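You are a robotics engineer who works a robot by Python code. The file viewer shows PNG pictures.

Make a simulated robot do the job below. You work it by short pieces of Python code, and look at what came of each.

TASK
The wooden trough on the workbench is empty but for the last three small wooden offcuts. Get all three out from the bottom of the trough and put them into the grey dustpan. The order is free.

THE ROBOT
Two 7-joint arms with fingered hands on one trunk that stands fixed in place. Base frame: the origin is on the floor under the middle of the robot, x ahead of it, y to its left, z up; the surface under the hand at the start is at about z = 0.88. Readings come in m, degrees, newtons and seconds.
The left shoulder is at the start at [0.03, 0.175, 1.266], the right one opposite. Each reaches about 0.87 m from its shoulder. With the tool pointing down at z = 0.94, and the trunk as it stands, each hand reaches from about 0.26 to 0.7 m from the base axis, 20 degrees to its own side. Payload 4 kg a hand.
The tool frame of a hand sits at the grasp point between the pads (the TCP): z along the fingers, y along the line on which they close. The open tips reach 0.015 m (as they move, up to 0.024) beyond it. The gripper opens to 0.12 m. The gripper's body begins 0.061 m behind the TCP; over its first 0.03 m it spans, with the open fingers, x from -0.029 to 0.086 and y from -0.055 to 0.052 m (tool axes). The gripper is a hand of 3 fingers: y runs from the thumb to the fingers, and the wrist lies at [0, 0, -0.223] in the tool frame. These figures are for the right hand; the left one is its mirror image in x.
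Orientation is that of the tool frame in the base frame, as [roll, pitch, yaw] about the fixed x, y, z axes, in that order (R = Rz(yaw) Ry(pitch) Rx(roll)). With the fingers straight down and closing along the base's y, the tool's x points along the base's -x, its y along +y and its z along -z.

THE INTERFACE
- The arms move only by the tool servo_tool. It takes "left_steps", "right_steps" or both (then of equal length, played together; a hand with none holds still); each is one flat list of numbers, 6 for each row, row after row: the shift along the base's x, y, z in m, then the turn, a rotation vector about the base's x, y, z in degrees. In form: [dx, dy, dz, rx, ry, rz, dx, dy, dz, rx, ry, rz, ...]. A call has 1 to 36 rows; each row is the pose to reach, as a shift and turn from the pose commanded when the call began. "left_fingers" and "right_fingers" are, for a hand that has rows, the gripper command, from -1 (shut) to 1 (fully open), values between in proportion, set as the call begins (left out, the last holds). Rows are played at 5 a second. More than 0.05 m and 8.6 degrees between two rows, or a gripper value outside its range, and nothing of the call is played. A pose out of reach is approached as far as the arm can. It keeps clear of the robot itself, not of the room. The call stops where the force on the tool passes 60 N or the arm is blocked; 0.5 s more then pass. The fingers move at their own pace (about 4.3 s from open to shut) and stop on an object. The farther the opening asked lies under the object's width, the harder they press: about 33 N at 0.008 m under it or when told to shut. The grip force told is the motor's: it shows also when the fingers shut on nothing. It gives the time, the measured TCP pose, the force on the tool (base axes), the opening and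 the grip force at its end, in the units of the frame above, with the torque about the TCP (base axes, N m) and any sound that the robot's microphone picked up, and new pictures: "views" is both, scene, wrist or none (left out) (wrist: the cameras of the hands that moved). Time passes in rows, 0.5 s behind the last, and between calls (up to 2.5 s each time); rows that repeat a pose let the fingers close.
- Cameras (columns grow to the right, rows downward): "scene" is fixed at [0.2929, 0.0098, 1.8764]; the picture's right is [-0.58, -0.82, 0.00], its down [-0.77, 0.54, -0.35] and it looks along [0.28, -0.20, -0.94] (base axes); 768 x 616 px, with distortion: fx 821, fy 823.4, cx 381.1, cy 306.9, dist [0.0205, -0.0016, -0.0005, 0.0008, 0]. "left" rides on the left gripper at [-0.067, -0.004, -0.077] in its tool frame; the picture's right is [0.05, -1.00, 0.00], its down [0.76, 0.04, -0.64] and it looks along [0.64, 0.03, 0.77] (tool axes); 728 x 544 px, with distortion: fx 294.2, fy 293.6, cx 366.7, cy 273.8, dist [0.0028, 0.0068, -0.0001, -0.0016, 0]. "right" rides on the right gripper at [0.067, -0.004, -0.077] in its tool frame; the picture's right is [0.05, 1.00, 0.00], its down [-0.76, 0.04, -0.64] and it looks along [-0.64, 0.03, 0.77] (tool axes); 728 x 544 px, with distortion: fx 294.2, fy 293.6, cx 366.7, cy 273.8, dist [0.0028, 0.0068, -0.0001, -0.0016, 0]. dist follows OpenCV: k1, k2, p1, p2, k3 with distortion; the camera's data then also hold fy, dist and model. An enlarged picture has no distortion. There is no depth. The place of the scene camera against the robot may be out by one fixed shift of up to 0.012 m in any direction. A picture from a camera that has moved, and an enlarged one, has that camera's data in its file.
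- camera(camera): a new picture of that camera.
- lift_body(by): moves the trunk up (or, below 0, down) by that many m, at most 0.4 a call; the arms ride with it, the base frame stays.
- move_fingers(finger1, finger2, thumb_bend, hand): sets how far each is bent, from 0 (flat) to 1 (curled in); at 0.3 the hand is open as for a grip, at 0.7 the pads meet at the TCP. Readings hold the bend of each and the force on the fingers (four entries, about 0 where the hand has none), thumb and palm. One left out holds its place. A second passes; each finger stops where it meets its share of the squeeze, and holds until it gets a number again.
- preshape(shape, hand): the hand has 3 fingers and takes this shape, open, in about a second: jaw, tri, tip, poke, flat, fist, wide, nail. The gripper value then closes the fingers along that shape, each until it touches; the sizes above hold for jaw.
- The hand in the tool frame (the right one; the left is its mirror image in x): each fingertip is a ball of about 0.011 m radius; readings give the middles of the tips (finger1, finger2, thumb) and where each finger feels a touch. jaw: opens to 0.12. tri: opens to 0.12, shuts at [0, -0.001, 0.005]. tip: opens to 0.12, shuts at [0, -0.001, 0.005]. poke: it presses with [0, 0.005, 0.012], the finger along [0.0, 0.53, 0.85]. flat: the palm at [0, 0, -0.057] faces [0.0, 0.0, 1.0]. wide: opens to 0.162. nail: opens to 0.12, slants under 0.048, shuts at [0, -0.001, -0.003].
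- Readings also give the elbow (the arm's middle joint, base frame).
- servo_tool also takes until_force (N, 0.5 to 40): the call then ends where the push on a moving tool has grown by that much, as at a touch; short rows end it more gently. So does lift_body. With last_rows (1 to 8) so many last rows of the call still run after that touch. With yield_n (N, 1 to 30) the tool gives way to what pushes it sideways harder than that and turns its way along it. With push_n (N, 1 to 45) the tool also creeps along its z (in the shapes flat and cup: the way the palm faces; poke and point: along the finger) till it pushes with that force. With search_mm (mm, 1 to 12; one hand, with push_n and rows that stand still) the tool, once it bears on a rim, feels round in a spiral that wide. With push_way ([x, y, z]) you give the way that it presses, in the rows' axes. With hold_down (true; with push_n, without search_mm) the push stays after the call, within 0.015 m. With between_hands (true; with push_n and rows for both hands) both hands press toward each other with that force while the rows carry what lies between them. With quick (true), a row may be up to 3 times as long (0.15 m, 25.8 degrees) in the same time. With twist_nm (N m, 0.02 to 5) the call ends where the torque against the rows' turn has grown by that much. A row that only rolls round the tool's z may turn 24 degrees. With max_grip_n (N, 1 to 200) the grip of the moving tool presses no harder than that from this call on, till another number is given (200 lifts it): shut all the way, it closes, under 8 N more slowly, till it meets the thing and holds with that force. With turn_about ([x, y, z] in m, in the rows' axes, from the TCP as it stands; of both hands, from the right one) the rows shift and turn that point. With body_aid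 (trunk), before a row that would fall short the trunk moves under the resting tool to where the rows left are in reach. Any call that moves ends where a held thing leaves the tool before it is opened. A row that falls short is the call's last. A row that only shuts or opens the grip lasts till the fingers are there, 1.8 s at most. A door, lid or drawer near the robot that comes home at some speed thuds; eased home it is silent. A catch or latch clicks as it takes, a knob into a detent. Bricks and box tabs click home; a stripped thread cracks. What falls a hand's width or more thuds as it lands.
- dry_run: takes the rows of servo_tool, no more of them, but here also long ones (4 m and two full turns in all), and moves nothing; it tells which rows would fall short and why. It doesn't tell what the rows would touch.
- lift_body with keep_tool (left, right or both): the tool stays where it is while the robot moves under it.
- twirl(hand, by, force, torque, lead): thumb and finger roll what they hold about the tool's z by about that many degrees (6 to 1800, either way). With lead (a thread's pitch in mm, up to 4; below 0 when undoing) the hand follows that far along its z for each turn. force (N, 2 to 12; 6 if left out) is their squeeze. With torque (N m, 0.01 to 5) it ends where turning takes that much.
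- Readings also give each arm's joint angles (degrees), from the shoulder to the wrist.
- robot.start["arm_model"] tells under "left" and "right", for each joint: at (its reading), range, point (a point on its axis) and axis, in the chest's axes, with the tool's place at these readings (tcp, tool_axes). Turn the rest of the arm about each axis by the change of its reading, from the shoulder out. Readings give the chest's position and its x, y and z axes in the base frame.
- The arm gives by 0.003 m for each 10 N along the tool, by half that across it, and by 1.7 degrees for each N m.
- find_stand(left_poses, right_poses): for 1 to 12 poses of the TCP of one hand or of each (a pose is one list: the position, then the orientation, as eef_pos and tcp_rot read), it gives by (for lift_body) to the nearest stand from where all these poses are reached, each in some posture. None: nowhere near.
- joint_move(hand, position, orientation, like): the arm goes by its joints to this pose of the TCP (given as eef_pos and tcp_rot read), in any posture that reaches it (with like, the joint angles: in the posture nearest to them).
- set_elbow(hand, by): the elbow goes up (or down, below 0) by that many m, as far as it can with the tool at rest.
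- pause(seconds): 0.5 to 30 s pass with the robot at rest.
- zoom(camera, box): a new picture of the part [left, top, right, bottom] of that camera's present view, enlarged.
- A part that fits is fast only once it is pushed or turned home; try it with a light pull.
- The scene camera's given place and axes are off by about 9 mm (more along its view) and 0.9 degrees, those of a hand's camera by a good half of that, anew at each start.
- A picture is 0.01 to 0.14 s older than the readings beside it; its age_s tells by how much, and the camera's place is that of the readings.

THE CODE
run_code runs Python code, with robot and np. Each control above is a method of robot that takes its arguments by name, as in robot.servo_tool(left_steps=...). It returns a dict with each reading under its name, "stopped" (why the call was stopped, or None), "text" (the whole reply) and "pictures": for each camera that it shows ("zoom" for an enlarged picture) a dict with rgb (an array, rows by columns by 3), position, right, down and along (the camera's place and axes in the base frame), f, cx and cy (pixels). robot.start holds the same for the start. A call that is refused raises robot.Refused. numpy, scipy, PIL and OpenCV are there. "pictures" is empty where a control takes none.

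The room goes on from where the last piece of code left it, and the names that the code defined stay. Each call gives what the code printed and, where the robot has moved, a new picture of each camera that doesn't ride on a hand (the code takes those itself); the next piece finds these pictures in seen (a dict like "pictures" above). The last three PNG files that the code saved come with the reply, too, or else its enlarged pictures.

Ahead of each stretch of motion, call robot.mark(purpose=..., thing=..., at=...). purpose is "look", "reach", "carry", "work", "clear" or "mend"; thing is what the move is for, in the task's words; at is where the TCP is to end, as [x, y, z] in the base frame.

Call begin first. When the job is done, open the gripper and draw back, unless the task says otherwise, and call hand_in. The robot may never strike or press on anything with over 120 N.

Request:
begin()

```text
The code runs in /workdir/runs/start0.
t: 0.0
left_eef_pos: [0.5165, 0.1187, 1.2222]
left_tcp_rot: [-180.0, -0.1, 180.0]
left_ft_force: [-0.4, 0.3, 0.9]
left_wrist_torque: [0.01, 0.0, 0.04]
left_opening: 0.1199
left_finger_force: 0.1
left_shape: jaw
left_bend: [0.3, 0.3, 0.3]
left_finger forces: [0.1, 0.0, 0.0, 0.0, 0.1, 0.0]
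left_fingertips: [[-0.0149, 0.0712, 0.0056], [0.0146, 0.0709, 0.0051], [0.0006, -0.0718, 0.0025]]
left_joint angles: [-18.7, 33.0, -8.1, 84.9, -16.5, 67.4, 108.8]
left_elbow: [0.2321, 0.2053, 1.53]
right_eef_pos: [0.5114, -0.3492, 1.1535]
right_tcp_rot: [179.9, 0.0, 179.9]
right_ft_force: [-1.3, -0.1, 0.2]
right_wrist_torque: [0.03, 0.0, 0.01]
right_opening: 0.12
right_finger_force: 0.0
right_shape: jaw
right_bend: [0.3, 0.3, 0.3]
right_finger forces: [0.0, 0.0, 0.0, 0.0, 0.0, 0.1]
right_fingertips: [[0.015, 0.07, 0.0047], [-0.0156, 0.0701, 0.0047], [-0.0001, -0.0715, 0.0031]]
right_joint angles: [22.7, 32.1, 12.0, 84.1, -29.4, 63.0, -89.4]
right_elbow: [0.2201, -0.3365, 1.4909]
trunk travel left (down, up): [-0.328, 0.212]
chest position: [0.0001, 0.0003, 1.2651]
chest axes: [[1.0, 0.0, -0.0004], [0.0, 1.0, 0.0001], [0.0004, -0.0001, 1.0]]
at 0 s; pictures: scene
```

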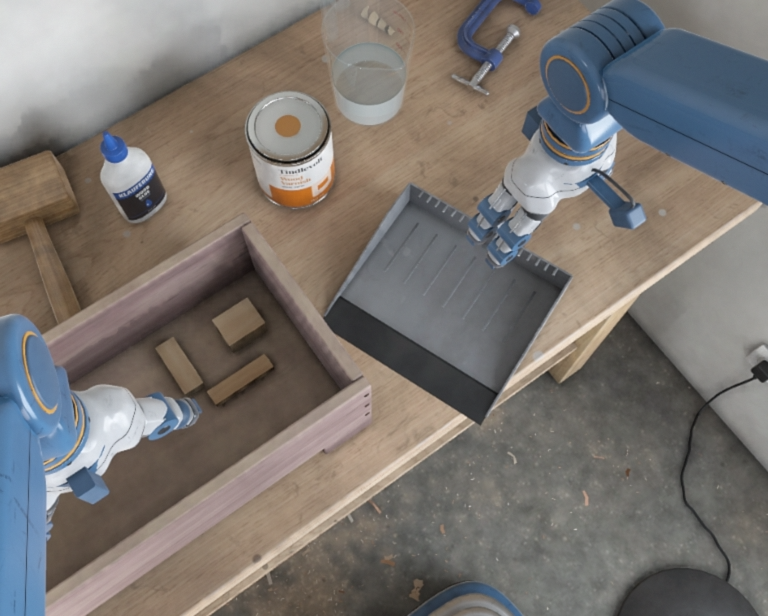

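```python
from PIL import Image
import cv2
def save(p,name): Image.fromarray(p['rgb'].astype('uint8')).save(name)
print(robot.start.keys())
s=robot.start['pictures']['scene']; print({k:v for k,v in s.items() if k!='rgb'})
L=robot.camera(camera='left'); R=robot.camera(camera='right')
pl=L['pictures']['left']; pr=R['pictures']['right']
print({k:v for k,v in pl.items() if k!='rgb'}); print({k:v for k,v in pr.items() if k!='rgb'})
save(pl,'l0.png'); save(pr,'r0.png')
Z=robot.zoom(camera='scene',box=[130,270,310,420]); pz=Z['pictures']['zoom']; save(pz,'z0.png'); print({k:v for k,v in pz.items() if k!='rgb'},pz['rgb'].shape)
print(robot.start['arm_model'])
```

```text
dict_keys(['stopped', 'text', 't', 'left_eef_pos', 'left_tcp_rot', 'left_ft_force', 'left_wrist_torque', 'left_opening', 'left_finger_force', 'left_shape', 'left_bend', 'left_finger forces', 'left_fingertips', 'left_joint angles', 'left_elbow', 'right_eef_pos', 'right_tcp_rot', 'right_ft_force', 'right_wrist_torque', 'right_opening', 'right_finger_force', 'right_shape', 'right_bend', 'right_finger forces', 'right_fingertips', 'right_joint angles', 'right_elbow', 'trunk travel left (down, up)', 'chest position', 'chest axes', 'pictures', 'arm_model'])
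{'position': array([0.2929, 0.0098, 1.8764]), 'right': array([-0.5781, -0.816 ,  0.    ]), 'down': array([-0.7652,  0.542 , -0.3475]), 'along': array([ 0.2835, -0.2009, -0.9377]), 'f': 821.0, 'cx': 381.1, 'cy': 306.9, 'fy': 823.4, 'dist': array([ 0.0205, -0.0016, -0.0005,  0.0008,  0.    ]), 'model': 'radial', 'age_s': 0.103}
{'position': array([0.5818, 0.116 , 1.3   ]), 'right': array([-0.0544, -0.9985,  0.0019]), 'down': array([-0.7641,  0.0428,  0.6436]), 'along': array([-0.6428,  0.0337, -0.7653]), 'f': 294.2, 'cx': 366.7, 'cy': 273.8, 'fy': 293.6, 'dist': array([ 0.0028,  0.0068, -0.0001, -0.0016,  0.    ]), 'model': 'radial', 'age_s': 0.036}
{'position': array([ 0.4449, -0.3525,  1.2304]), 'right': array([-5.490e-02,  9.985e-01, -8.000e-04]), 'down': array([0.7636, 0.0425, 0.6443]), 'along': array([ 0.6434,  0.0348, -0.7648]), 'f': 294.2, 'cx': 366.7, 'cy': 273.8, 'fy': 293.6, 'dist': array([ 0.0028,  0.0068, -0.0001, -0.0016,  0.    ]), 'model': 'radial', 'age_s': 0.039}
{'position': array([0.2929, 0.0098, 1.8764]), 'right': array([-0.5781, -0.816 ,  0.    ]), 'down': array([-0.7652,  0.542 , -0.3475]), 'along': array([ 0.2835, -0.2009, -0.9377]), 'f': 3372.7, 'cx': 1045.2, 'cy': 151.2, 'age_s': 0.103} (614, 768, 3)
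{'left': {'at': [-18.67, 33.01, -8.1, 84.88, -16.52, 67.43, 108.76], 'range': [[-129.0, 129.0], [-84.0, 118.0], [-147.0, 147.0], [2.0, 147.0], [-164.0, 164.0], [-115.0, 115.0], [-172.0, 172.0]], 'point': [[0.0296, 0.1202, -0.1501], [0.0295, 0.1751, 0.0002], [0.081, 0.1874, 0.0848], [0.2311, 0.2051, 0.2657], [0.3329, 0.1814, 0.2599], [0.5156, 0.1193, 0.1798], [0.5157, 0.1193, 0.1098]], 'axis': [[-0.0003, 0.343, 0.9394], [0.3202, 0.8899, -0.3248], [-0.5158, -0.1238, -0.8477], [0.2051, 0.9429, -0.2625], [-0.8746, 0.297, 0.3834], [0.3216, 0.9469, 0.0001], [-0.0005, 0.0001, 1.0]], 'slides': [False, False, False, False, False, False, False], 'tcp': [0.5157, 0.1193, -0.0428], 'tool_axes': [[-1.0, -0.0001, -0.0005], [-0.0001, 1.0, 0.0], [0.0005, -0.0001, -1.0]]}, 'right': {'at': [22.71, 32.06, 12.05, 84.06, -29.39, 63.0, -89.44], 'range': [[-129.0, 129.0], [-84.0, 118.0], [-147.0, 147.0], [2.0, 147.0], [-164.0, 164.0], [-115.0, 115.0], [-172.0, 172.0]], 'point': [[0.0296, -0.1201, -0.1501], [0.0295, -0.1749, 0.0002], [0.0784, -0.2232, 0.0727], [0.2228, -0.3336, 0.2227], [0.3248, -0.3503, 0.2062], [0.5111, -0.3487, 0.1115], [0.5112, -0.3487, 0.0415]], 'axis': [[0.0003, 0.3429, -0.9394], [0.3859, 0.8666, 0.3164], [0.4894, -0.4831, 0.726], [0.2142, 0.8736, 0.4369], [0.8915, 0.0079, -0.453], [-0.0092, 1.0, -0.0007], [0.0011, -0.0007, -1.0]], 'slides': [False, False, False, False, False, False, False], 'tcp': [0.5113, -0.3488, -0.1111], 'tool_axes': [[-1.0, 0.0006, -0.0011], [0.0006, 1.0, -0.0007], [0.0011, -0.0007, -1.0]]}}
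at 0 s; pictures: l0.png, r0.png, z0.png
```

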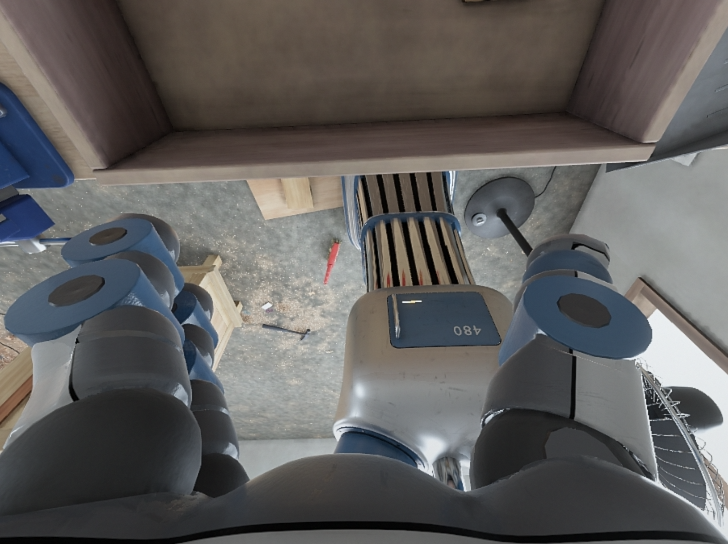

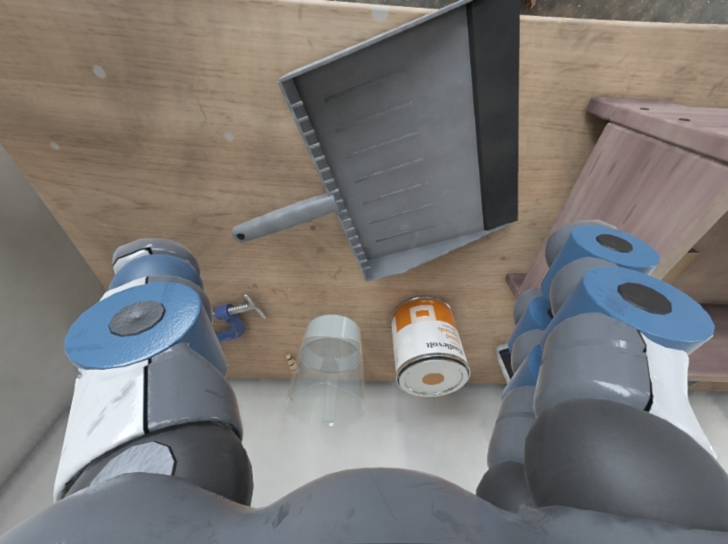

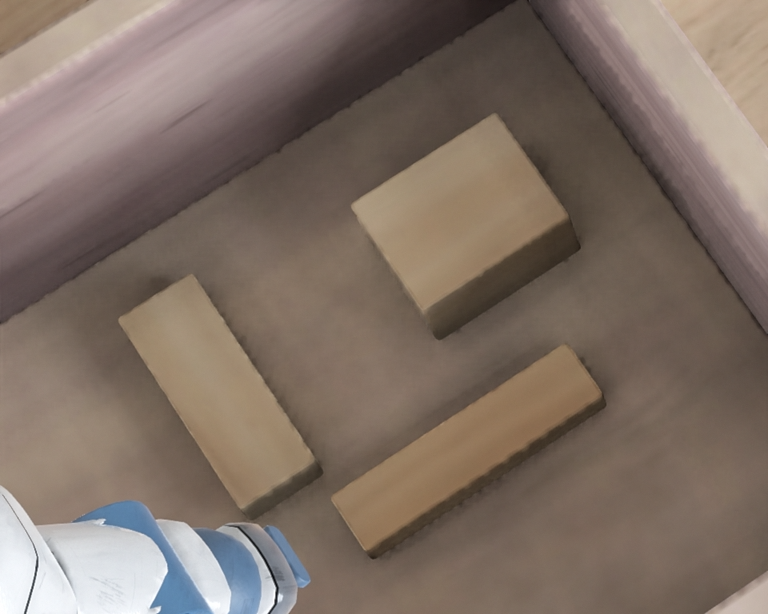

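```python
def ray(p,u,v):
    if 'dist' in p:
        K=np.array([[p['f'],0,p['cx']],[0,p.get('fy',p['f']),p['cy']],[0,0,1]])
        x,y=cv2.undistortPoints(np.array([[[u,v]]],float),K,np.array(p['dist'],float))[0,0]
    else:
        x=(u-p['cx'])/p['f'];y=(v-p['cy'])/p.get('fy',p['f'])
    d=x*np.array(p['right'])+y*np.array(p['down'])+np.array(p['along'])
    return np.array(p['position']),d/np.linalg.norm(d)
def onz(p,u,v,z):
    o,d=ray(p,u,v);return o+d*(z-o[2])/d[2]
def tri(*obs):
    A=np.zeros((3,3));b=np.zeros(3);rs=[]
    for p,u,v in obs:
        o,d=ray(p,u,v);M=np.eye(3)-np.outer(d,d);A+=M;b+=M@o;rs.append((o,M))
    x=np.linalg.solve(A,b);return x,[float(np.linalg.norm(M@(x-o))) for o,M in rs]
def proj(p,X):
    d=np.array(X)-p['position'];x=d@p['right']/(d@p['along']);y=d@p['down']/(d@p['along'])
    if 'dist' in p:
        k1,k2,p1,p2,k3=p['dist'];r2=x*x+y*y;k=1+k1*r2+k2*r2**2+k3*r2**3
        x,y=x*k+2*p1*x*y+p2*(r2+2*x*x),y*k+p1*(r2+2*y*y)+2*p2*x*y
    return np.array([p['cx']+p['f']*x,p['cy']+p.get('fy',p['f'])*y])
np.set_printoptions(precision=4,suppress=True)
def zoom(cam,box,name):
    p=robot.zoom(camera=cam,box=box)['pictures']['zoom'];save(p,name);return p
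z1=zoom('scene',[200,200,520,460],'z1.png')
z2=zoom('left',[500,40,728,210],'z2.png')
z3=zoom('right',[260,0,728,350],'z3.png')
```

```text
at 0 s; pictures: z1.png, z2.png, z3.png
```

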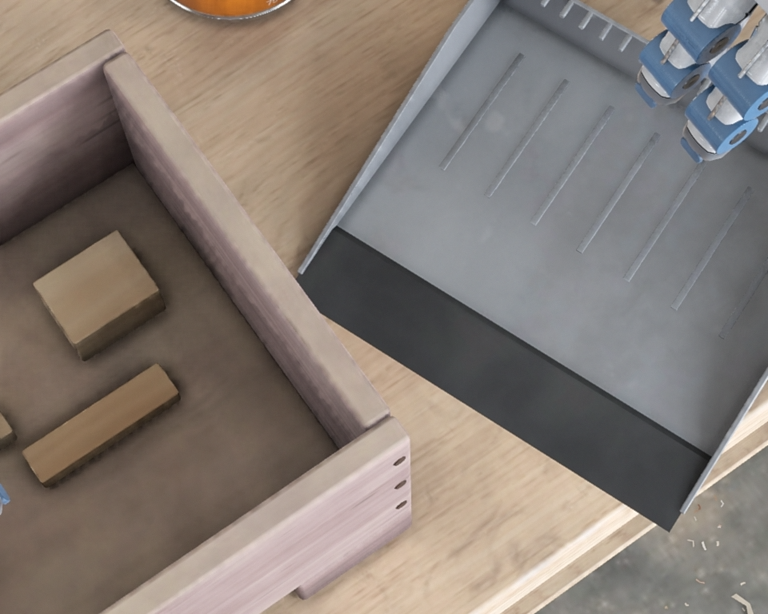

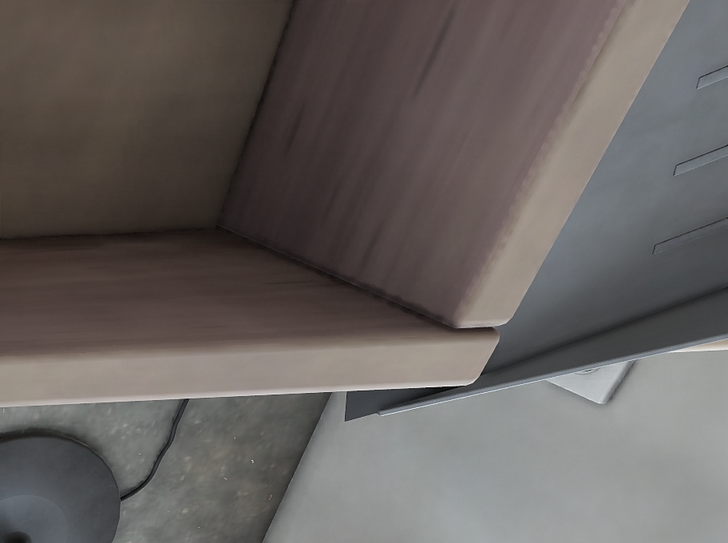

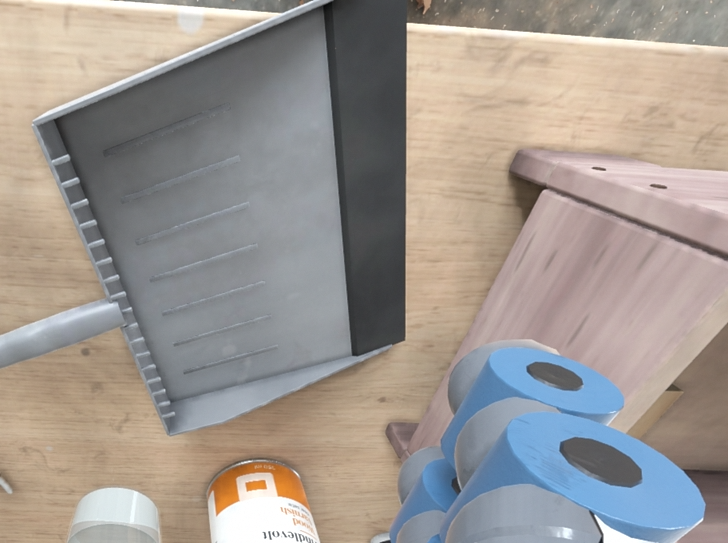

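```python
print('lip near',tri((z1,670,530),(z2,345,421)))
print('lip/back far',tri((z1,337,227),(z3,353,355)))
print('rim inner',tri((z1,366,428),(z2,457,329)))
print('rim outer',tri((z1,388,413),(z2,507,323)))
print('nail b',tri((z1,401,505),(z3,599,169)))
print('nail m',tri((z1,400,485),(z3,658,186)))
print('rib far',tri((z1,443,168),(z3,277,348)))
print('rib far back',tri((z1,521,54),(z3,184,372)))
print('rib near',tri((z1,722,337),(z3,230,107),(z2,654,250)),tri((z3,230,107),(z2,654,250)))
print('back corner near',tri((s,571,276),(pr,279,80)))
print('back corner far',tri((s,411,184),(pr,367,281)))
for z in (0.89,0.90,0.91,0.92,0.93):
    print(z,'floor near right',onz(z2,219,228,z),'floor far right',onz(z1,134,162,z), 'near left',onz(pl,174,130,z))
for z in (0.99,1.0,1.01,1.02,1.03):
    print(z,'rim near right',onz(z2,457,329,z),onz(z1,366,428,z),'rim far right',onz(z1,104,66,z),'near left',onz(pl,107,167,z))
```

```text
lip near (array([ 0.4001, -0.2163,  0.883 ]), [0.003094908972612339, 0.0030949089726124857])
lip/back far (array([ 0.6474, -0.1732,  0.872 ]), [0.007643391471840717, 0.007643391471840417])
rim inner (array([ 0.4953, -0.0974,  1.0523]), [0.003415966828421082, 0.003415966828421041])
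rim outer (array([ 0.4957, -0.1093,  1.0519]), [0.003711800777739433, 0.003711800777739458])
nail b (array([ 0.4844, -0.1022,  0.9323]), [0.005018655640402387, 0.005018655640402267])
nail m (array([ 0.4841, -0.1025,  0.974 ]), [0.0048130015304713196, 0.00481300153047128])
rib far (array([ 0.643 , -0.2425,  0.8724]), [0.008584135271033662, 0.008584135271033732])
rib far back (array([ 0.6741, -0.3217,  0.8719]), [0.008467243571844876, 0.008467243571844944])
rib near (array([ 0.4696, -0.3084,  0.8811]), [0.007819537572878224, 0.00794332074869632, 0.003957331533472491]) (array([ 0.4716, -0.3116,  0.8839]), [0.0046889491750747156, 0.004688949175074772])
back corner near (array([ 0.4943, -0.4469,  0.8443]), [0.0020112517470390664, 0.0020112517470389345])
back corner far (array([ 0.7037, -0.3316,  0.9271]), [0.009294514975134774, 0.00929451497513469])
0.89 floor near right [ 0.4863 -0.1283  0.89  ] floor far right [ 0.7297 -0.0976  0.89  ] near left [0.4922 0.3672 0.89  ]
0.9 floor near right [ 0.4886 -0.1224  0.9   ] floor far right [ 0.7253 -0.0965  0.9   ] near left [0.4944 0.361  0.9   ]
0.91 floor near right [ 0.491  -0.1164  0.91  ] floor far right [ 0.7209 -0.0954  0.91  ] near left [0.4966 0.3549 0.91  ]
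0.92 floor near right [ 0.4933 -0.1105  0.92  ] floor far right [ 0.7165 -0.0943  0.92  ] near left [0.4988 0.3488 0.92  ]
0.93 floor near right [ 0.4956 -0.1045  0.93  ] floor far right [ 0.712  -0.0932  0.93  ] near left [0.501  0.3427 0.93  ]
0.99 rim near right [ 0.4764 -0.1546  0.99  ] [ 0.5076 -0.1032  0.99  ] rim far right [ 0.7386 -0.1024  0.99  ] near left [0.4823 0.392  0.99  ]
1.0 rim near right [ 0.4798 -0.1458  1.    ] [ 0.5051 -0.1019  1.    ] rim far right [ 0.7336 -0.1011  1.    ] near left [0.4855 0.3831 1.    ]
1.01 rim near right [ 0.4832 -0.1371  1.01  ] [ 0.5027 -0.1006  1.01  ] rim far right [ 0.7286 -0.0999  1.01  ] near left [0.4887 0.3742 1.01  ]
1.02 rim near right [ 0.4866 -0.1284  1.02  ] [ 0.5003 -0.0993  1.02  ] rim far right [ 0.7235 -0.0986  1.02  ] near left [0.4919 0.3653 1.02  ]
1.03 rim near right [ 0.49   -0.1196  1.03  ] [ 0.4979 -0.0981  1.03  ] rim far right [ 0.7185 -0.0973  1.03  ] near left [0.4952 0.3564 1.03  ]
at 0 s; pictures: none, as the robot has not moved
```

```python
for nm,pts,z in (('A',[(352,207),(497,113),(568,217),(424,314)],0.95),('B',[(119,320),(192,274),(317,462),(242,508)],0.94),('C',[(332,498),(565,344),(604,393),(368,549)],0.94)):
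    P=np.array([onz(pz,u,v,z) for u,v in pts]);print(nm,P,P.mean(0),np.linalg.norm(P-np.roll(P,1,0),axis=1))
z4=zoom('scene',[20,360,220,520],'z4.png')
z5=zoom('scene',[450,120,660,290],'z5.png')
z6=zoom('left',[400,0,540,100],'z6.png')
for h in ('left','right'):
    from scipy.spatial.transform import Rotation as Rot
    Rm=Rot.from_euler('xyz',robot.start[h+'_tcp_rot'],degrees=True).as_matrix()
    for t in robot.start[h+'_fingertips']:
        X=np.array(robot.start[h+'_eef_pos'])+Rm@np.array(t);print(h,X,proj(z4 if h=='left' else z5,X))
print(proj(z4,pl['position']),proj(z5,pr['position']))
```

```text
A [[ 0.6755 -0.014   0.95  ]
 [ 0.676  -0.064   0.95  ]
 [ 0.6366 -0.0636  0.95  ]
 [ 0.6356 -0.0139  0.95  ]] [ 0.6559 -0.0389  0.95  ] [0.04   0.05   0.0394 0.0497]
B [[0.689  0.0591 0.94  ]
 [0.6889 0.0347 0.94  ]
 [0.6191 0.0342 0.94  ]
 [0.6198 0.0586 0.94  ]] [0.6542 0.0466 0.94  ] [0.0691 0.0244 0.0698 0.0244]
C [[ 0.6075  0.0361  0.94  ]
 [ 0.6078 -0.0427  0.94  ]
 [ 0.5889 -0.044   0.94  ]
 [ 0.5889  0.0355  0.94  ]] [ 0.5983 -0.0038  0.94  ] [0.0187 0.0789 0.019  0.0795]
left [0.5314 0.1899 1.2166] [  1.4254 499.1986]
left [0.5019 0.1896 1.2171] [ 67.7325 618.5314]
left [0.5159 0.0469 1.2197] [637.8614 162.2246]
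right [ 0.4965 -0.2792  1.1489] [195.6048 452.4387]
right [ 0.5271 -0.2791  1.1489] [125.3851 368.4334]
right [ 0.5114 -0.4207  1.1503] [562.9784 142.7567]
[ 52.2649 -10.1334] [612.5009 310.9821]
at 0 s; pictures: z4.png, z5.png, z6.png
```

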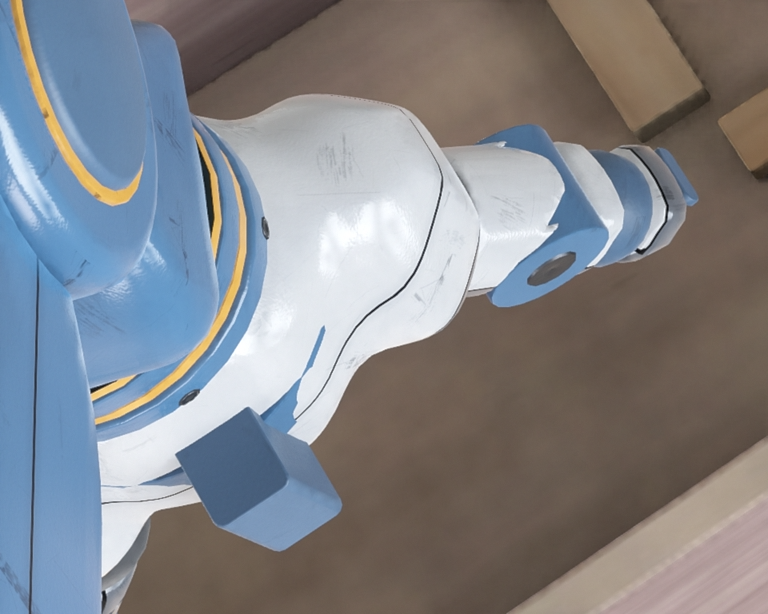

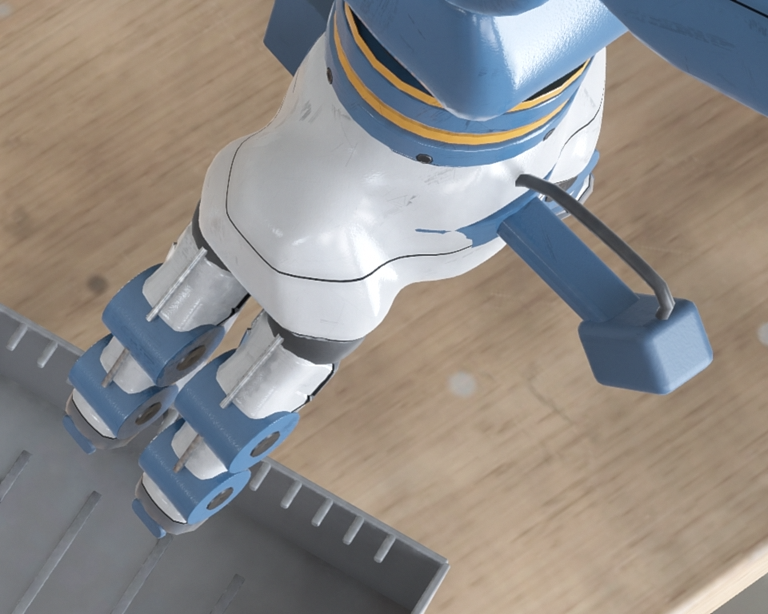

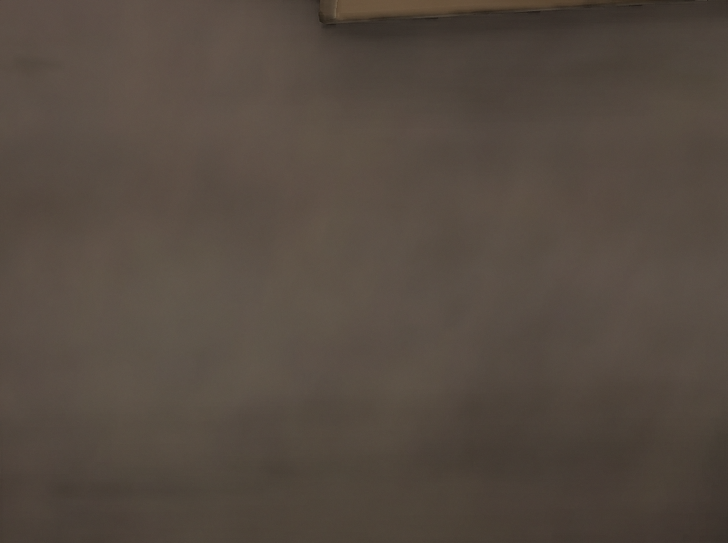

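```python
def onplane(p,u,v,ax,val):
    o,d=ray(p,u,v);return o+d*(val-o[ax])/d[ax]
def pose(r,h='right'):
    return np.array(r[h+'_eef_pos']),Rot.from_euler('xyz',r[h+'_tcp_rot'],degrees=True)
PL,RL=pose(robot.start,'left');PR,RR=pose(robot.start,'right')
for uv in [(177,455),(248,407),(283,487),(217,527),(280,550),(342,505),(308,445)]:
    print('left box',uv,[RL.inv().apply(onplane(z4,*uv,1,PL[1]+dy)-PL) for dy in (-0.012,0.012)])
for uv in [(580,325),(690,300),(712,355),(668,393),(600,385)]:
    print('right cam',uv,[RR.inv().apply(onplane(z5,*uv,1,PR[1]+dy)-PR) for dy in (-0.016,0.008)])
# finger discs in right cam
for nm,uv,x in [('thumb j2',(136,318),0.012),('thumb j2 out',(66,345),0.012),('thumb j2 in',(200,296),0.012),('thumb j3 out',(110,285),0.011),('thumb tip out',(112,255),0.0),('f j2',(645,298),0.027),('f j2 out',(714,328),0.027),('f j3',(614,243),0.026),('f j3 out',(660,260),0.026)]:
    print(nm,RR.inv().apply(onplane(pr,*uv,0,PR[0]-x)-PR))
print(tri((z6,322,22),(pz,372,559)))
z7=zoom('scene',[480,0,768,240],'z7.png')
z8=zoom('scene',[0,300,330,616],'z8.png')
```

```text
left box (177, 455) [array([ 0.0747, -0.012 , -0.2174]), array([ 0.0375,  0.012 , -0.1094])]
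left box (248, 407) [array([ 0.0552, -0.012 , -0.1615]), array([ 0.0132,  0.012 , -0.0395])]
left box (283, 487) [array([ 0.0714, -0.012 , -0.1686]), array([ 0.0335,  0.012 , -0.0484])]
left box (217, 527) [array([ 0.0866, -0.012 , -0.2179]), array([ 0.0524,  0.012 , -0.11  ])]
left box (280, 550) [array([ 0.0864, -0.012 , -0.1917]), array([ 0.0521,  0.012 , -0.0772])]
left box (342, 505) [array([ 0.0694, -0.012 , -0.1367]), array([ 0.0309,  0.012 , -0.0086])]
left box (308, 445) [array([ 0.0575, -0.012 , -0.1359]), array([ 0.016 ,  0.012 , -0.0076])]
right cam (580, 325) [array([ 0.0555, -0.016 , -0.0374]), array([ 0.0659,  0.008 , -0.0813])]
right cam (690, 300) [array([ 0.0769, -0.016 , -0.0848]), array([ 0.086 ,  0.0081, -0.1256])]
right cam (712, 355) [array([ 0.089 , -0.016 , -0.0753]), array([ 0.0973,  0.008 , -0.1167])]
right cam (668, 393) [array([ 0.085 , -0.0161, -0.0475]), array([ 0.0936,  0.008 , -0.0907])]
right cam (600, 385) [array([ 0.0685, -0.0161, -0.0243]), array([ 0.0782,  0.008 , -0.069 ])]
thumb j2 [ 0.0119 -0.0534 -0.0315]
thumb j2 out [ 0.0119 -0.0626 -0.0393]
thumb j2 in [ 0.0119 -0.0424 -0.0237]
thumb j3 out [ 0.0109 -0.067  -0.02  ]
thumb tip out [-0.0002 -0.0886  0.0063]
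f j2 [ 0.0271  0.0558 -0.0338]
f j2 out [ 0.0271  0.0631 -0.0412]
f j3 [ 0.0261  0.0646 -0.0116]
f j3 out [ 0.0261  0.0716 -0.0185]
(array([0.5894, 0.0326, 0.9402]), [0.005013358814558113, 0.0050133588145581335])
at 0 s; pictures: z7.png, z8.png
```

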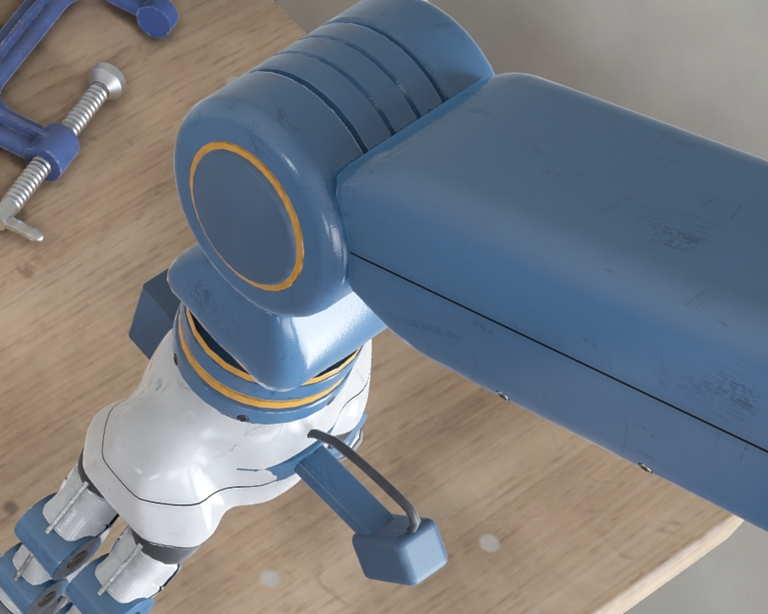

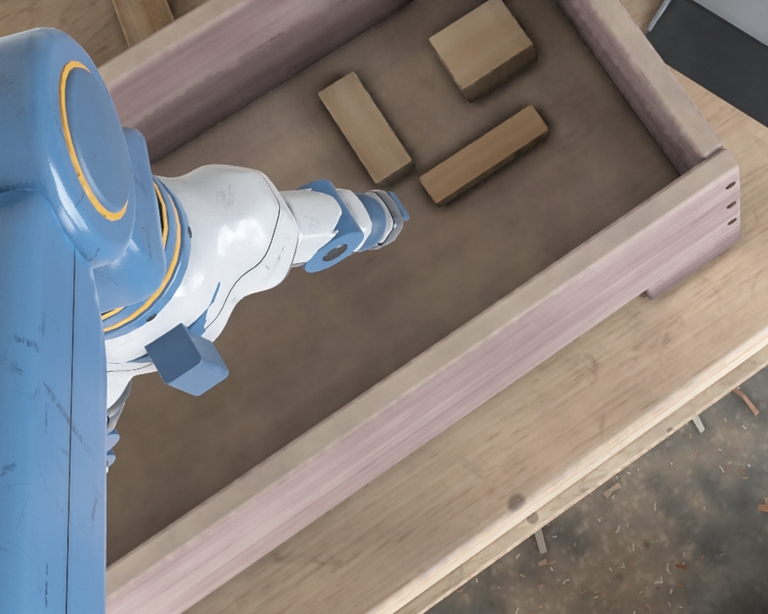

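```python
from scipy.optimize import least_squares
def adj(p,d):
    q=dict(p);B=np.array([p['right'],p['down'],p['along']]).T
    B2=B@Rot.from_rotvec(d[3:]).as_matrix()
    q['position']=np.array(p['position'])+B@d[:3];q['right'],q['down'],q['along']=B2.T;return q
tracks={
'lip near':[('s',z1,670,530),('l',z2,345,421)],
'lip back far':[('s',z1,337,227),('r',z3,353,355)],
'rim inner':[('s',z1,366,428),('l',z2,457,329)],
'rim outer':[('s',z1,388,413),('l',z2,507,323)],
'nailb':[('s',z1,401,505),('r',z3,599,169)],
'nailm':[('s',z1,400,485),('r',z3,658,186)],
'ribfar':[('s',z1,443,168),('r',z3,277,348)],
'ribfarb':[('s',z1,521,54),('r',z3,184,372)],
'ribnear':[('s',z1,722,337),('r',z3,230,107),('l',z2,654,250)],
'ribnearb':[('s',s,534,291),('r',z3,104,153)],
'backfar':[('s',s,411,184),('r',z3,168,435)],
'backnear':[('s',z5,449,562),('r',z3,33,123)],
'fj2':[('s',z5,265,445),('r',pr,645,298)],
'fj3':[('s',z5,220,497),('r',pr,614,243)],
'Cb':[('s',pz,372,559),('l',z6,322,22)],
}
def BA(tracks,extra=None):
    names=list(tracks);X0=np.array([tri(*[o[1:] for o in tracks[n]])[0] for n in names])
    def unpack(x): return {'s':x[:6],'l':x[6:12],'r':x[12:18]},dict(zip(names,x[18:].reshape(-1,3)))
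    def res(x):
        D,X=unpack(x);r=[]
        r+=list(D['s']/np.array([.008,.008,.012,.01,.01,.01]))
        for k in 'lr': r+=list(D[k]/np.array([.003,.003,.004,.006,.006,.006]))
        for n in names:
            for c,p,u,v in tracks[n]:
                sg=p['f']/(821 if c=='s' else 294)*0.7
                r+=list((proj(adj(p,D[c]),X[n])-[u,v])/sg)
        if extra: r+=extra(D,X)
        return np.array(r)
    o=least_squares(res,np.r_[np.zeros(18),X0.ravel()],loss='soft_l1',x_scale=0.01)
    return (*unpack(o.x),o)
def extra(D,X):
    r=[]
    r+=list((proj(adj(z4,D['s']),[0.5159,0.0469,1.2197])-[652,200])/10)
    r+=list((proj(adj(z5,D['s']),[0.4965,-0.2792,1.1489])-[182,492])/10)
    r+=list((proj(adj(z5,D['s']),[0.5271,-0.2791,1.1489])-[112,408])/10)
    r+=[(X[n][2]-X['ribfar'][2])/0.0005 for n in('ribfarb','ribnear','ribnearb')]
    r+=[(X['ribfar'][2]-0.884)/0.005]
    return r
D,X,o=BA(tracks,extra);print(D,o.cost)
for n in X: print(n,X[n])
print('fj',RR.inv().apply(X['fj2']-PR),RR.inv().apply(X['fj3']-PR))
def toolray(p,u,v,P,Rr,mirror):
    o,d=ray(p,u,v);o=Rr.inv().apply(o-P);d=Rr.inv().apply(d)
    if mirror:o[0]*=-1;d[0]*=-1
    return o,d
def trir(rs):
    A=sum(np.eye(3)-np.outer(d,d) for o,d in rs);b=sum((np.eye(3)-np.outer(d,d))@o for o,d in rs);x=np.linalg.solve(A,b)
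    return x,[np.linalg.norm((np.eye(3)-np.outer(d,d))@(x-o)) for o,d in rs]
for a,b in (((217,527),(145,283)),((280,550),(130,335)),((283,487),(167,270))):
    print(trir([toolray(adj(z4,D['s']),*a,PL,RL,True),toolray(adj(z7,D['s']),*b,PR,RR,False)]))
q=adj(pz,D['s'])
for nm,pts,z in (('A',[(352,207),(497,113),(568,217),(424,314)],0.955),('B',[(119,320),(192,274),(317,462),(242,508)],0.945),('C',[(332,498),(565,344),(604,393),(368,549)],0.942)):
    P=np.array([onz(q,u,v,z) for u,v in pts]);print(nm,P,P.mean(0))
print('rim far right',onz(adj(z1,D['s']),104,66,X['rim inner'][2]))
for z in (0.91,0.92,0.93,0.94): print(z,onz(adj(z1,D['s']),134,162,z),onz(adj(z2,D['l']),219,228,z))
```

```text
{'s': array([-0.0013, -0.001 , -0.0116,  0.0114,  0.0033,  0.0061]), 'l': array([-0.0006, -0.0009, -0.0011,  0.0025,  0.005 , -0.0053]), 'r': array([ 0.0014, -0.0009, -0.0012,  0.0038,  0.0009,  0.0024])} 5.854255032026071
lip near [ 0.4052 -0.2236  0.8787]
lip back far [ 0.6469 -0.178   0.8831]
rim inner [ 0.5008 -0.1018  1.051 ]
rim outer [ 0.5014 -0.1142  1.0503]
nailb [ 0.4855 -0.1081  0.9434]
nailm [ 0.4853 -0.1082  0.9836]
ribfar [ 0.6421 -0.2466  0.8835]
ribfarb [ 0.6728 -0.3249  0.8835]
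ribnear [ 0.4728 -0.3111  0.8836]
ribnearb [ 0.503  -0.3904  0.8835]
backfar [ 0.7081 -0.3372  0.9284]
backnear [ 0.482  -0.4236  0.9312]
fj2 [ 0.484  -0.2901  1.1863]
fj3 [ 0.4852 -0.2806  1.1631]
Cb [0.5957 0.03   0.9438]
fj [ 0.0275  0.0591 -0.0327] [ 0.0263  0.0686 -0.0095]
(array([-0.0465,  0.0103, -0.1168]), [np.float64(0.0005583888264320406), np.float64(0.0005583888264320563)])
(array([-0.0464,  0.01  , -0.0846]), [np.float64(0.0003356150401616832), np.float64(0.00033561504016169086)])
(array([-0.0468, -0.0012, -0.1144]), [np.float64(0.00010664339293177238), np.float64(0.00010664339293177468)])
A [[ 0.6858 -0.021   0.955 ]
 [ 0.6861 -0.0716  0.955 ]
 [ 0.6461 -0.0709  0.955 ]
 [ 0.6453 -0.0207  0.955 ]] [ 0.6658 -0.0461  0.955 ]
B [[0.6998 0.0527 0.945 ]
 [0.6996 0.028  0.945 ]
 [0.6289 0.0279 0.945 ]
 [0.6297 0.0526 0.945 ]] [0.6645 0.0403 0.945 ]
C [[ 0.6182  0.0301  0.942 ]
 [ 0.6182 -0.0499  0.942 ]
 [ 0.5989 -0.051   0.942 ]
 [ 0.5992  0.0295  0.942 ]] [ 0.6086 -0.0103  0.942 ]
rim far right [ 0.7207 -0.103   1.051 ]
0.91 [ 0.734  -0.1046  0.91  ] [ 0.495  -0.1169  0.91  ]
0.92 [ 0.7295 -0.1034  0.92  ] [ 0.4973 -0.111   0.92  ]
0.93 [ 0.7249 -0.1022  0.93  ] [ 0.4996 -0.105   0.93  ]
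0.94 [ 0.7204 -0.101   0.94  ] [ 0.5018 -0.099   0.94  ]
at 0 s; pictures: none, as the robot has not moved
```

```python
za=zoom('scene',[170,340,290,420],'za.png')
R0=Rot.from_euler('xyz',[180,0,180],degrees=True)
def ori(yaw=0,fwd=0,side=0):
    # yaw about z from the start pose; fwd: fingers lean toward +x; side: fingers lean toward +y
    return Rot.from_euler('x',side,degrees=True)*Rot.from_euler('y',-fwd,degrees=True)*Rot.from_euler('z',yaw,degrees=True)*R0
def rel(P0,R0_,poses):
    out=[]
    for P,Rr in poses: out+=list(np.array(P)-P0)+list((Rr*R0_.inv()).as_rotvec(degrees=True))
    return [float(v) for v in out]
for f in (0,6,10,14):
    r=robot.dry_run(right_steps=rel(PR,RR,[([0.56,-0.15,1.14],ori(0,f)),([0.63,0.04,1.10],ori(0,f)),([0.658,0.04,0.945],ori(0,f))]),left_steps=[0,.1,0,0,0,0]+[-0.03,.18,0,0,0,0]*2)
    print(f,r['text'])
for f in (0,4,8):
    r=robot.dry_run(right_steps=rel(PR,RR,[([0.56,-0.15,1.14],ori(-45,f)),([0.64,-0.04,1.10],ori(-90,f)),([0.661,-0.045,0.955],ori(-90,f))]),left_steps=[0,.1,0,0,0,0]+[-0.03,.18,0,0,0,0]*2)
    print('A',f,r['text'])
```

```text
0 right hand would fall short: row 3 (row 3: the arm is stretched; short by 0.108 m and 0.0 degrees; no clear posture reaches the last pose from here; it does with the tool turned by [21.0, -21.0, 0.0] degrees about the base axes; with body_aid the robot looks for a place from which the rows are in reach)
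left fingertips at the last pose, as now bent (base frame): [[0.501, 0.37, 1.218], [0.471, 0.37, 1.218], [0.486, 0.227, 1.22]]
right fingertips at the last pose, as now bent (base frame): [[0.643, 0.11, 0.941], [0.673, 0.11, 0.941], [0.658, -0.032, 0.943]]
6 right hand would fall short: row 3 (row 3: the arm is stretched; short by 0.01 m and 0.0 degrees; the last pose is in reach with the trunk moved by -0.05 m; with body_aid the robot looks for a place from which the rows are in reach)
left fingertips at the last pose, as now bent (base frame): [[0.501, 0.37, 1.218], [0.471, 0.37, 1.218], [0.486, 0.227, 1.22]]
right fingertips at the last pose, as now bent (base frame): [[0.644, 0.11, 0.939], [0.674, 0.11, 0.942], [0.659, -0.032, 0.943]]
10 every row is in reach
left fingertips at the last pose, as now bent (base frame): [[0.501, 0.37, 1.218], [0.471, 0.37, 1.218], [0.486, 0.227, 1.22]]
right fingertips at the last pose, as now bent (base frame): [[0.644, 0.11, 0.938], [0.674, 0.11, 0.943], [0.659, -0.032, 0.943]]
14 every row is in reach
left fingertips at the last pose, as now bent (base frame): [[0.501, 0.37, 1.218], [0.471, 0.37, 1.218], [0.486, 0.227, 1.22]]
right fingertips at the last pose, as now bent (base frame): [[0.645, 0.11, 0.937], [0.674, 0.11, 0.945], [0.659, -0.032, 0.943]]
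A 0 right hand would fall short: row 3 (row 3: the arm is stretched; short by 0.019 m and 0.0 degrees; the last pose is in reach with the trunk moved by -0.1 m; with body_aid the robot looks for a place from which the rows are in reach)
left fingertips at the last pose, as now bent (base frame): [[0.501, 0.37, 1.218], [0.471, 0.37, 1.218], [0.486, 0.227, 1.22]]
right fingertips at the last pose, as now bent (base frame): [[0.731, -0.03, 0.951], [0.731, -0.06, 0.951], [0.589, -0.045, 0.953]]
A 4 every row is in reach
left fingertips at the last pose, as now bent (base frame): [[0.501, 0.37, 1.218], [0.471, 0.37, 1.218], [0.486, 0.227, 1.22]]
right fingertips at the last pose, as now bent (base frame): [[0.732, -0.03, 0.956], [0.732, -0.06, 0.956], [0.59, -0.045, 0.948]]
A 8 every row is in reach
left fingertips at the last pose, as now bent (base frame): [[0.501, 0.37, 1.218], [0.471, 0.37, 1.218], [0.486, 0.227, 1.22]]
right fingertips at the last pose, as now bent (base frame): [[0.731, -0.03, 0.961], [0.731, -0.06, 0.961], [0.59, -0.045, 0.943]]
at 0 s; pictures: scene, za.png
```

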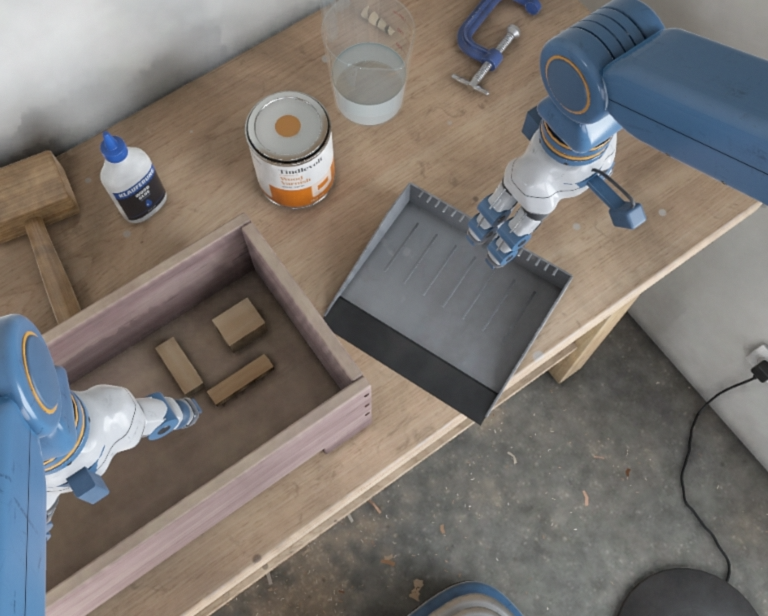

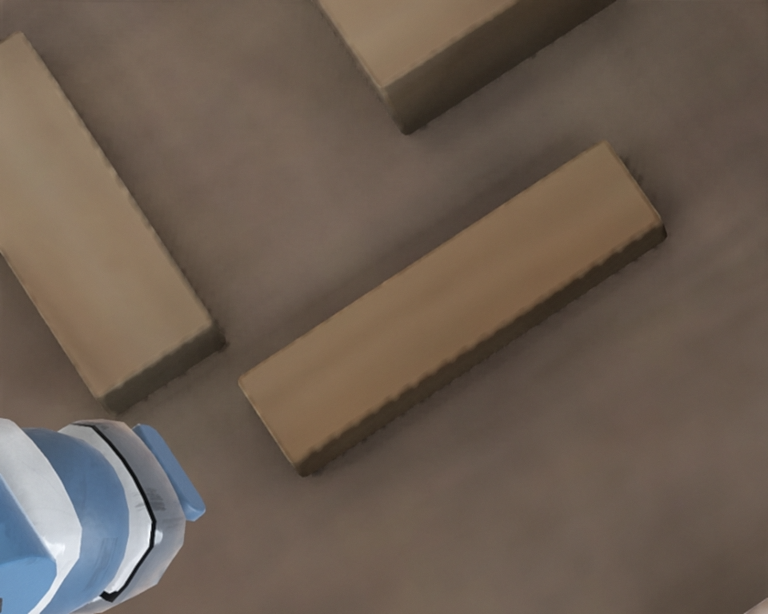

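```python
robot.mark(purpose='reach',thing='first wooden offcut',at=[0.658,0.04,0.945])
r=robot.preshape(shape='nail',hand='right');print(r['text'])
last=r
save(robot.camera(camera='right')['pictures']['right'],'r1.png')
```

```text
t: 0.9
left_eef_pos: [0.5166, 0.1187, 1.2222]
left_tcp_rot: [-180.0, -0.1, 180.0]
left_ft_force: [0.0, 0.6, -0.6]
left_wrist_torque: [0.02, -0.01, 0.01]
left_opening: 0.1199
left_finger_force: 0.1
left_shape: jaw
left_bend: [0.3, 0.3, 0.3]
left_finger forces: [0.1, 0.0, 0.0, 0.0, 0.1, 0.1]
left_fingertips: [[-0.0149, 0.0712, 0.0056], [0.0146, 0.0709, 0.0051], [0.0006, -0.0718, 0.0025]]
left_joint angles: [-18.7, 33.0, -8.1, 84.9, -16.5, 67.4, 108.8]
left_elbow: [0.2321, 0.2053, 1.53]
right_eef_pos: [0.5114, -0.3491, 1.1535]
right_tcp_rot: [179.9, 0.0, 179.9]
right_ft_force: [-0.2, 1.0, 0.8]
right_wrist_torque: [0.02, 0.01, 0.01]
right_opening: 0.12
right_finger_force: 0.0
right_shape: nail
right_bend: [0.3, 0.3, 0.3]
right_finger forces: [0.0, 0.0, 0.0, 0.0, 0.0, 0.1]
right_fingertips: [[0.015, 0.07, 0.0047], [-0.0156, 0.0701, 0.0047], [-0.0001, -0.0715, 0.0031]]
right_joint angles: [22.7, 32.1, 12.0, 84.1, -29.4, 63.0, -89.4]
right_elbow: [0.2201, -0.3365, 1.4909]
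trunk travel left (down, up): [-0.328, 0.212]
chest position: [0.0001, 0.0003, 1.2651]
chest axes: [[1.0, 0.0, -0.0004], [0.0, 1.0, 0.0001], [0.0004, -0.0001, 1.0]]
at 1 s; pictures: scene, r1.png
```

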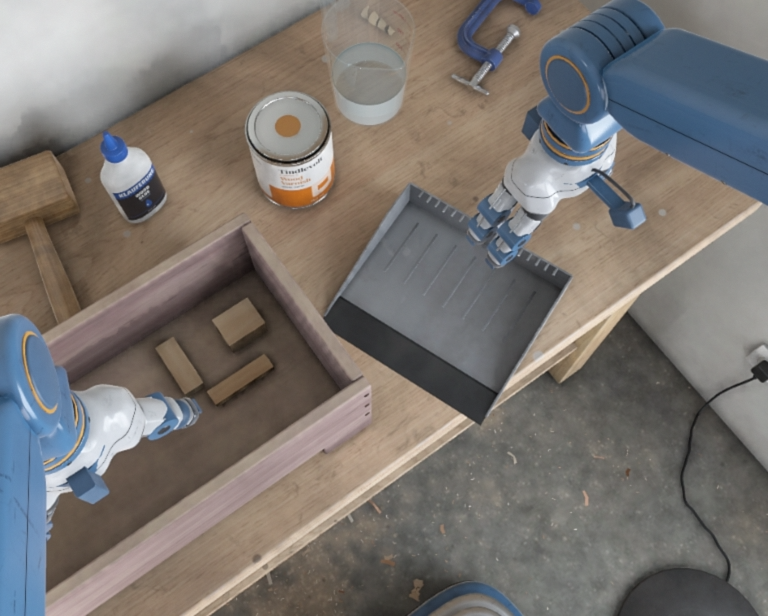

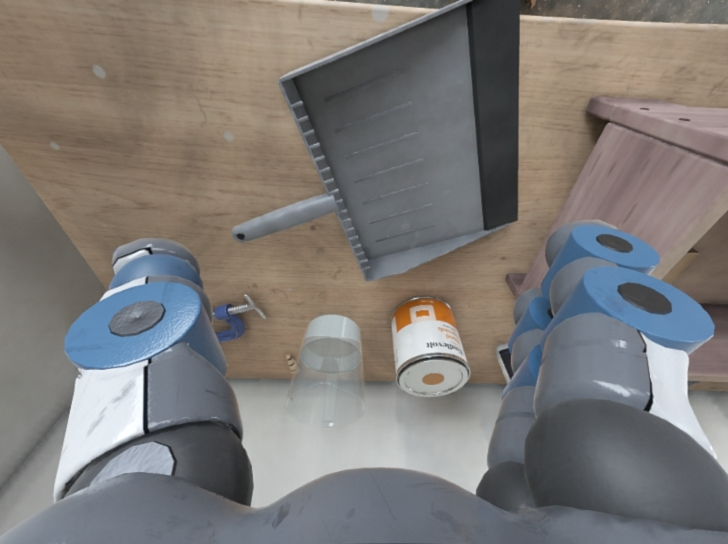

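```python
from scipy.interpolate import PchipInterpolator
def path(P0,R0_,way,vmax=0.04,wmax=7,nmin=2):
    Ps=np.array([P0]+[w[0] for w in way],float)
    Vs=np.array([np.zeros(3)]+[(w[1]*R0_.inv()).as_rotvec(degrees=True) for w in way])
    sN=np.r_[0,np.cumsum(np.linalg.norm(np.diff(Ps,axis=0),axis=1)+1e-6)]
    f=PchipInterpolator(sN,np.c_[Ps-P0,Vs]);ss=np.linspace(0,sN[-1],800);Q=f(ss);dQ=np.diff(Q,axis=0)
    c=np.r_[0,np.cumsum(np.maximum(np.linalg.norm(dQ[:,:3],axis=1)/vmax,np.linalg.norm(dQ[:,3:],axis=1)/wmax))]
    n=max(nmin,int(np.ceil(c[-1]+3)))
    w=np.minimum(1,np.minimum(np.arange(1,n+1),np.arange(n,0,-1))/4);t=np.cumsum(w)/w.sum()
    return f(np.interp(t*c[-1],c,ss))
def flat(a): return [float(v) for v in np.ravel(a)]
def show(r):
    print('stopped',r['stopped'],'t',r['t'])
    for l in r['text'].splitlines():
        if not l.startswith(('left_','chest axes','t:','trunk')): print(l)
def go(way,vmax=0.04,nmin=2,**k):
    global last
    P,Rr=pose(last);rows=path(P,Rr,way,vmax,nmin=nmin)
    last=robot.servo_tool(right_steps=flat(rows),**k);show(last);return last
def G(o): return o/0.06-1
P,Rr=pose(last)
rows=path(P,Rr,[([0.58,-0.12,1.14],ori(0,7)),([0.618,0.02,1.118],ori(0,12)),([0.628,0.04,1.08],ori(0,12))],vmax=0.035)
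n=len(rows);t=np.clip(np.arange(1,n+1)/(n-5),0,1);t=t*t*(3-2*t)
lrows=np.outer(t,[-0.03,0.17,0,0,0,0])
print(n,robot.dry_run(right_steps=flat(rows),left_steps=flat(lrows))['text'])
last=robot.servo_tool(right_steps=flat(rows),left_steps=flat(lrows),right_fingers=G(0.038));show(last)
r2=robot.camera(camera='right')['pictures']['right'];save(r2,'r2.png');st2=last
```

```text
16 every row is in reach
left fingertips at the last pose, as now bent (base frame): [[0.501, 0.36, 1.218], [0.471, 0.36, 1.218], [0.486, 0.217, 1.22]]
right fingertips at the last pose, as now bent (base frame): [[0.615, 0.11, 1.073], [0.644, 0.11, 1.079], [0.629, -0.032, 1.078]]
stopped None t 4.7
right_eef_pos: [0.6268, 0.0398, 1.0803]
right_tcp_rot: [-179.8, 11.9, -179.9]
right_ft_force: [0.1, -0.2, -0.1]
right_wrist_torque: [-0.01, 0.0, -0.01]
right_opening: 0.0392
right_finger_force: 0.0
right_shape: nail
right_bend: [0.62, 0.62, 0.5]
right_finger forces: [0.0, 0.0, 0.0, 0.1, 0.0, 0.0]
right_fingertips: [[0.0151, 0.0287, -0.0038], [-0.0146, 0.0284, -0.0041], [0.0001, -0.0309, -0.0045]]
right_joint angles: [-16.8, 66.3, 9.4, 58.8, -38.6, 56.9, -49.8]
right_elbow: [0.3346, -0.1198, 1.3948]
left joints allow a turn about the tool's z of: [280.0, -90.0]
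right joints allow a turn about the tool's z of: [260.0, -130.0]
chest position: [0.0, 0.0003, 1.2651]
at 5 s; pictures: scene, r2.png
```

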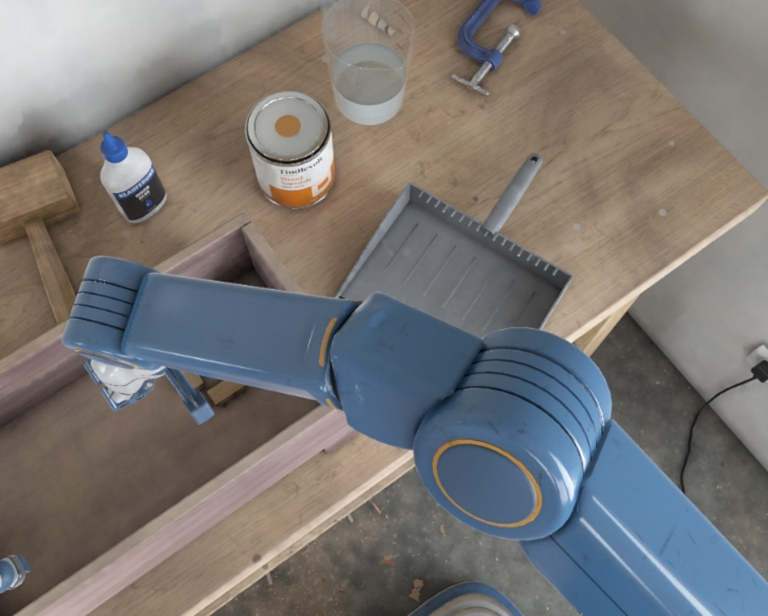

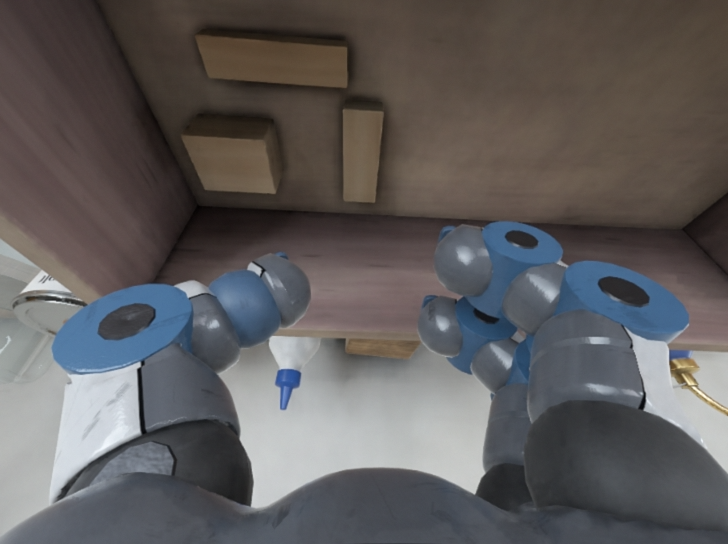

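```python
zr=zoom('right',[150,15,420,225],'zr.png')
```

```text
at 5 s; pictures: zr.png
```

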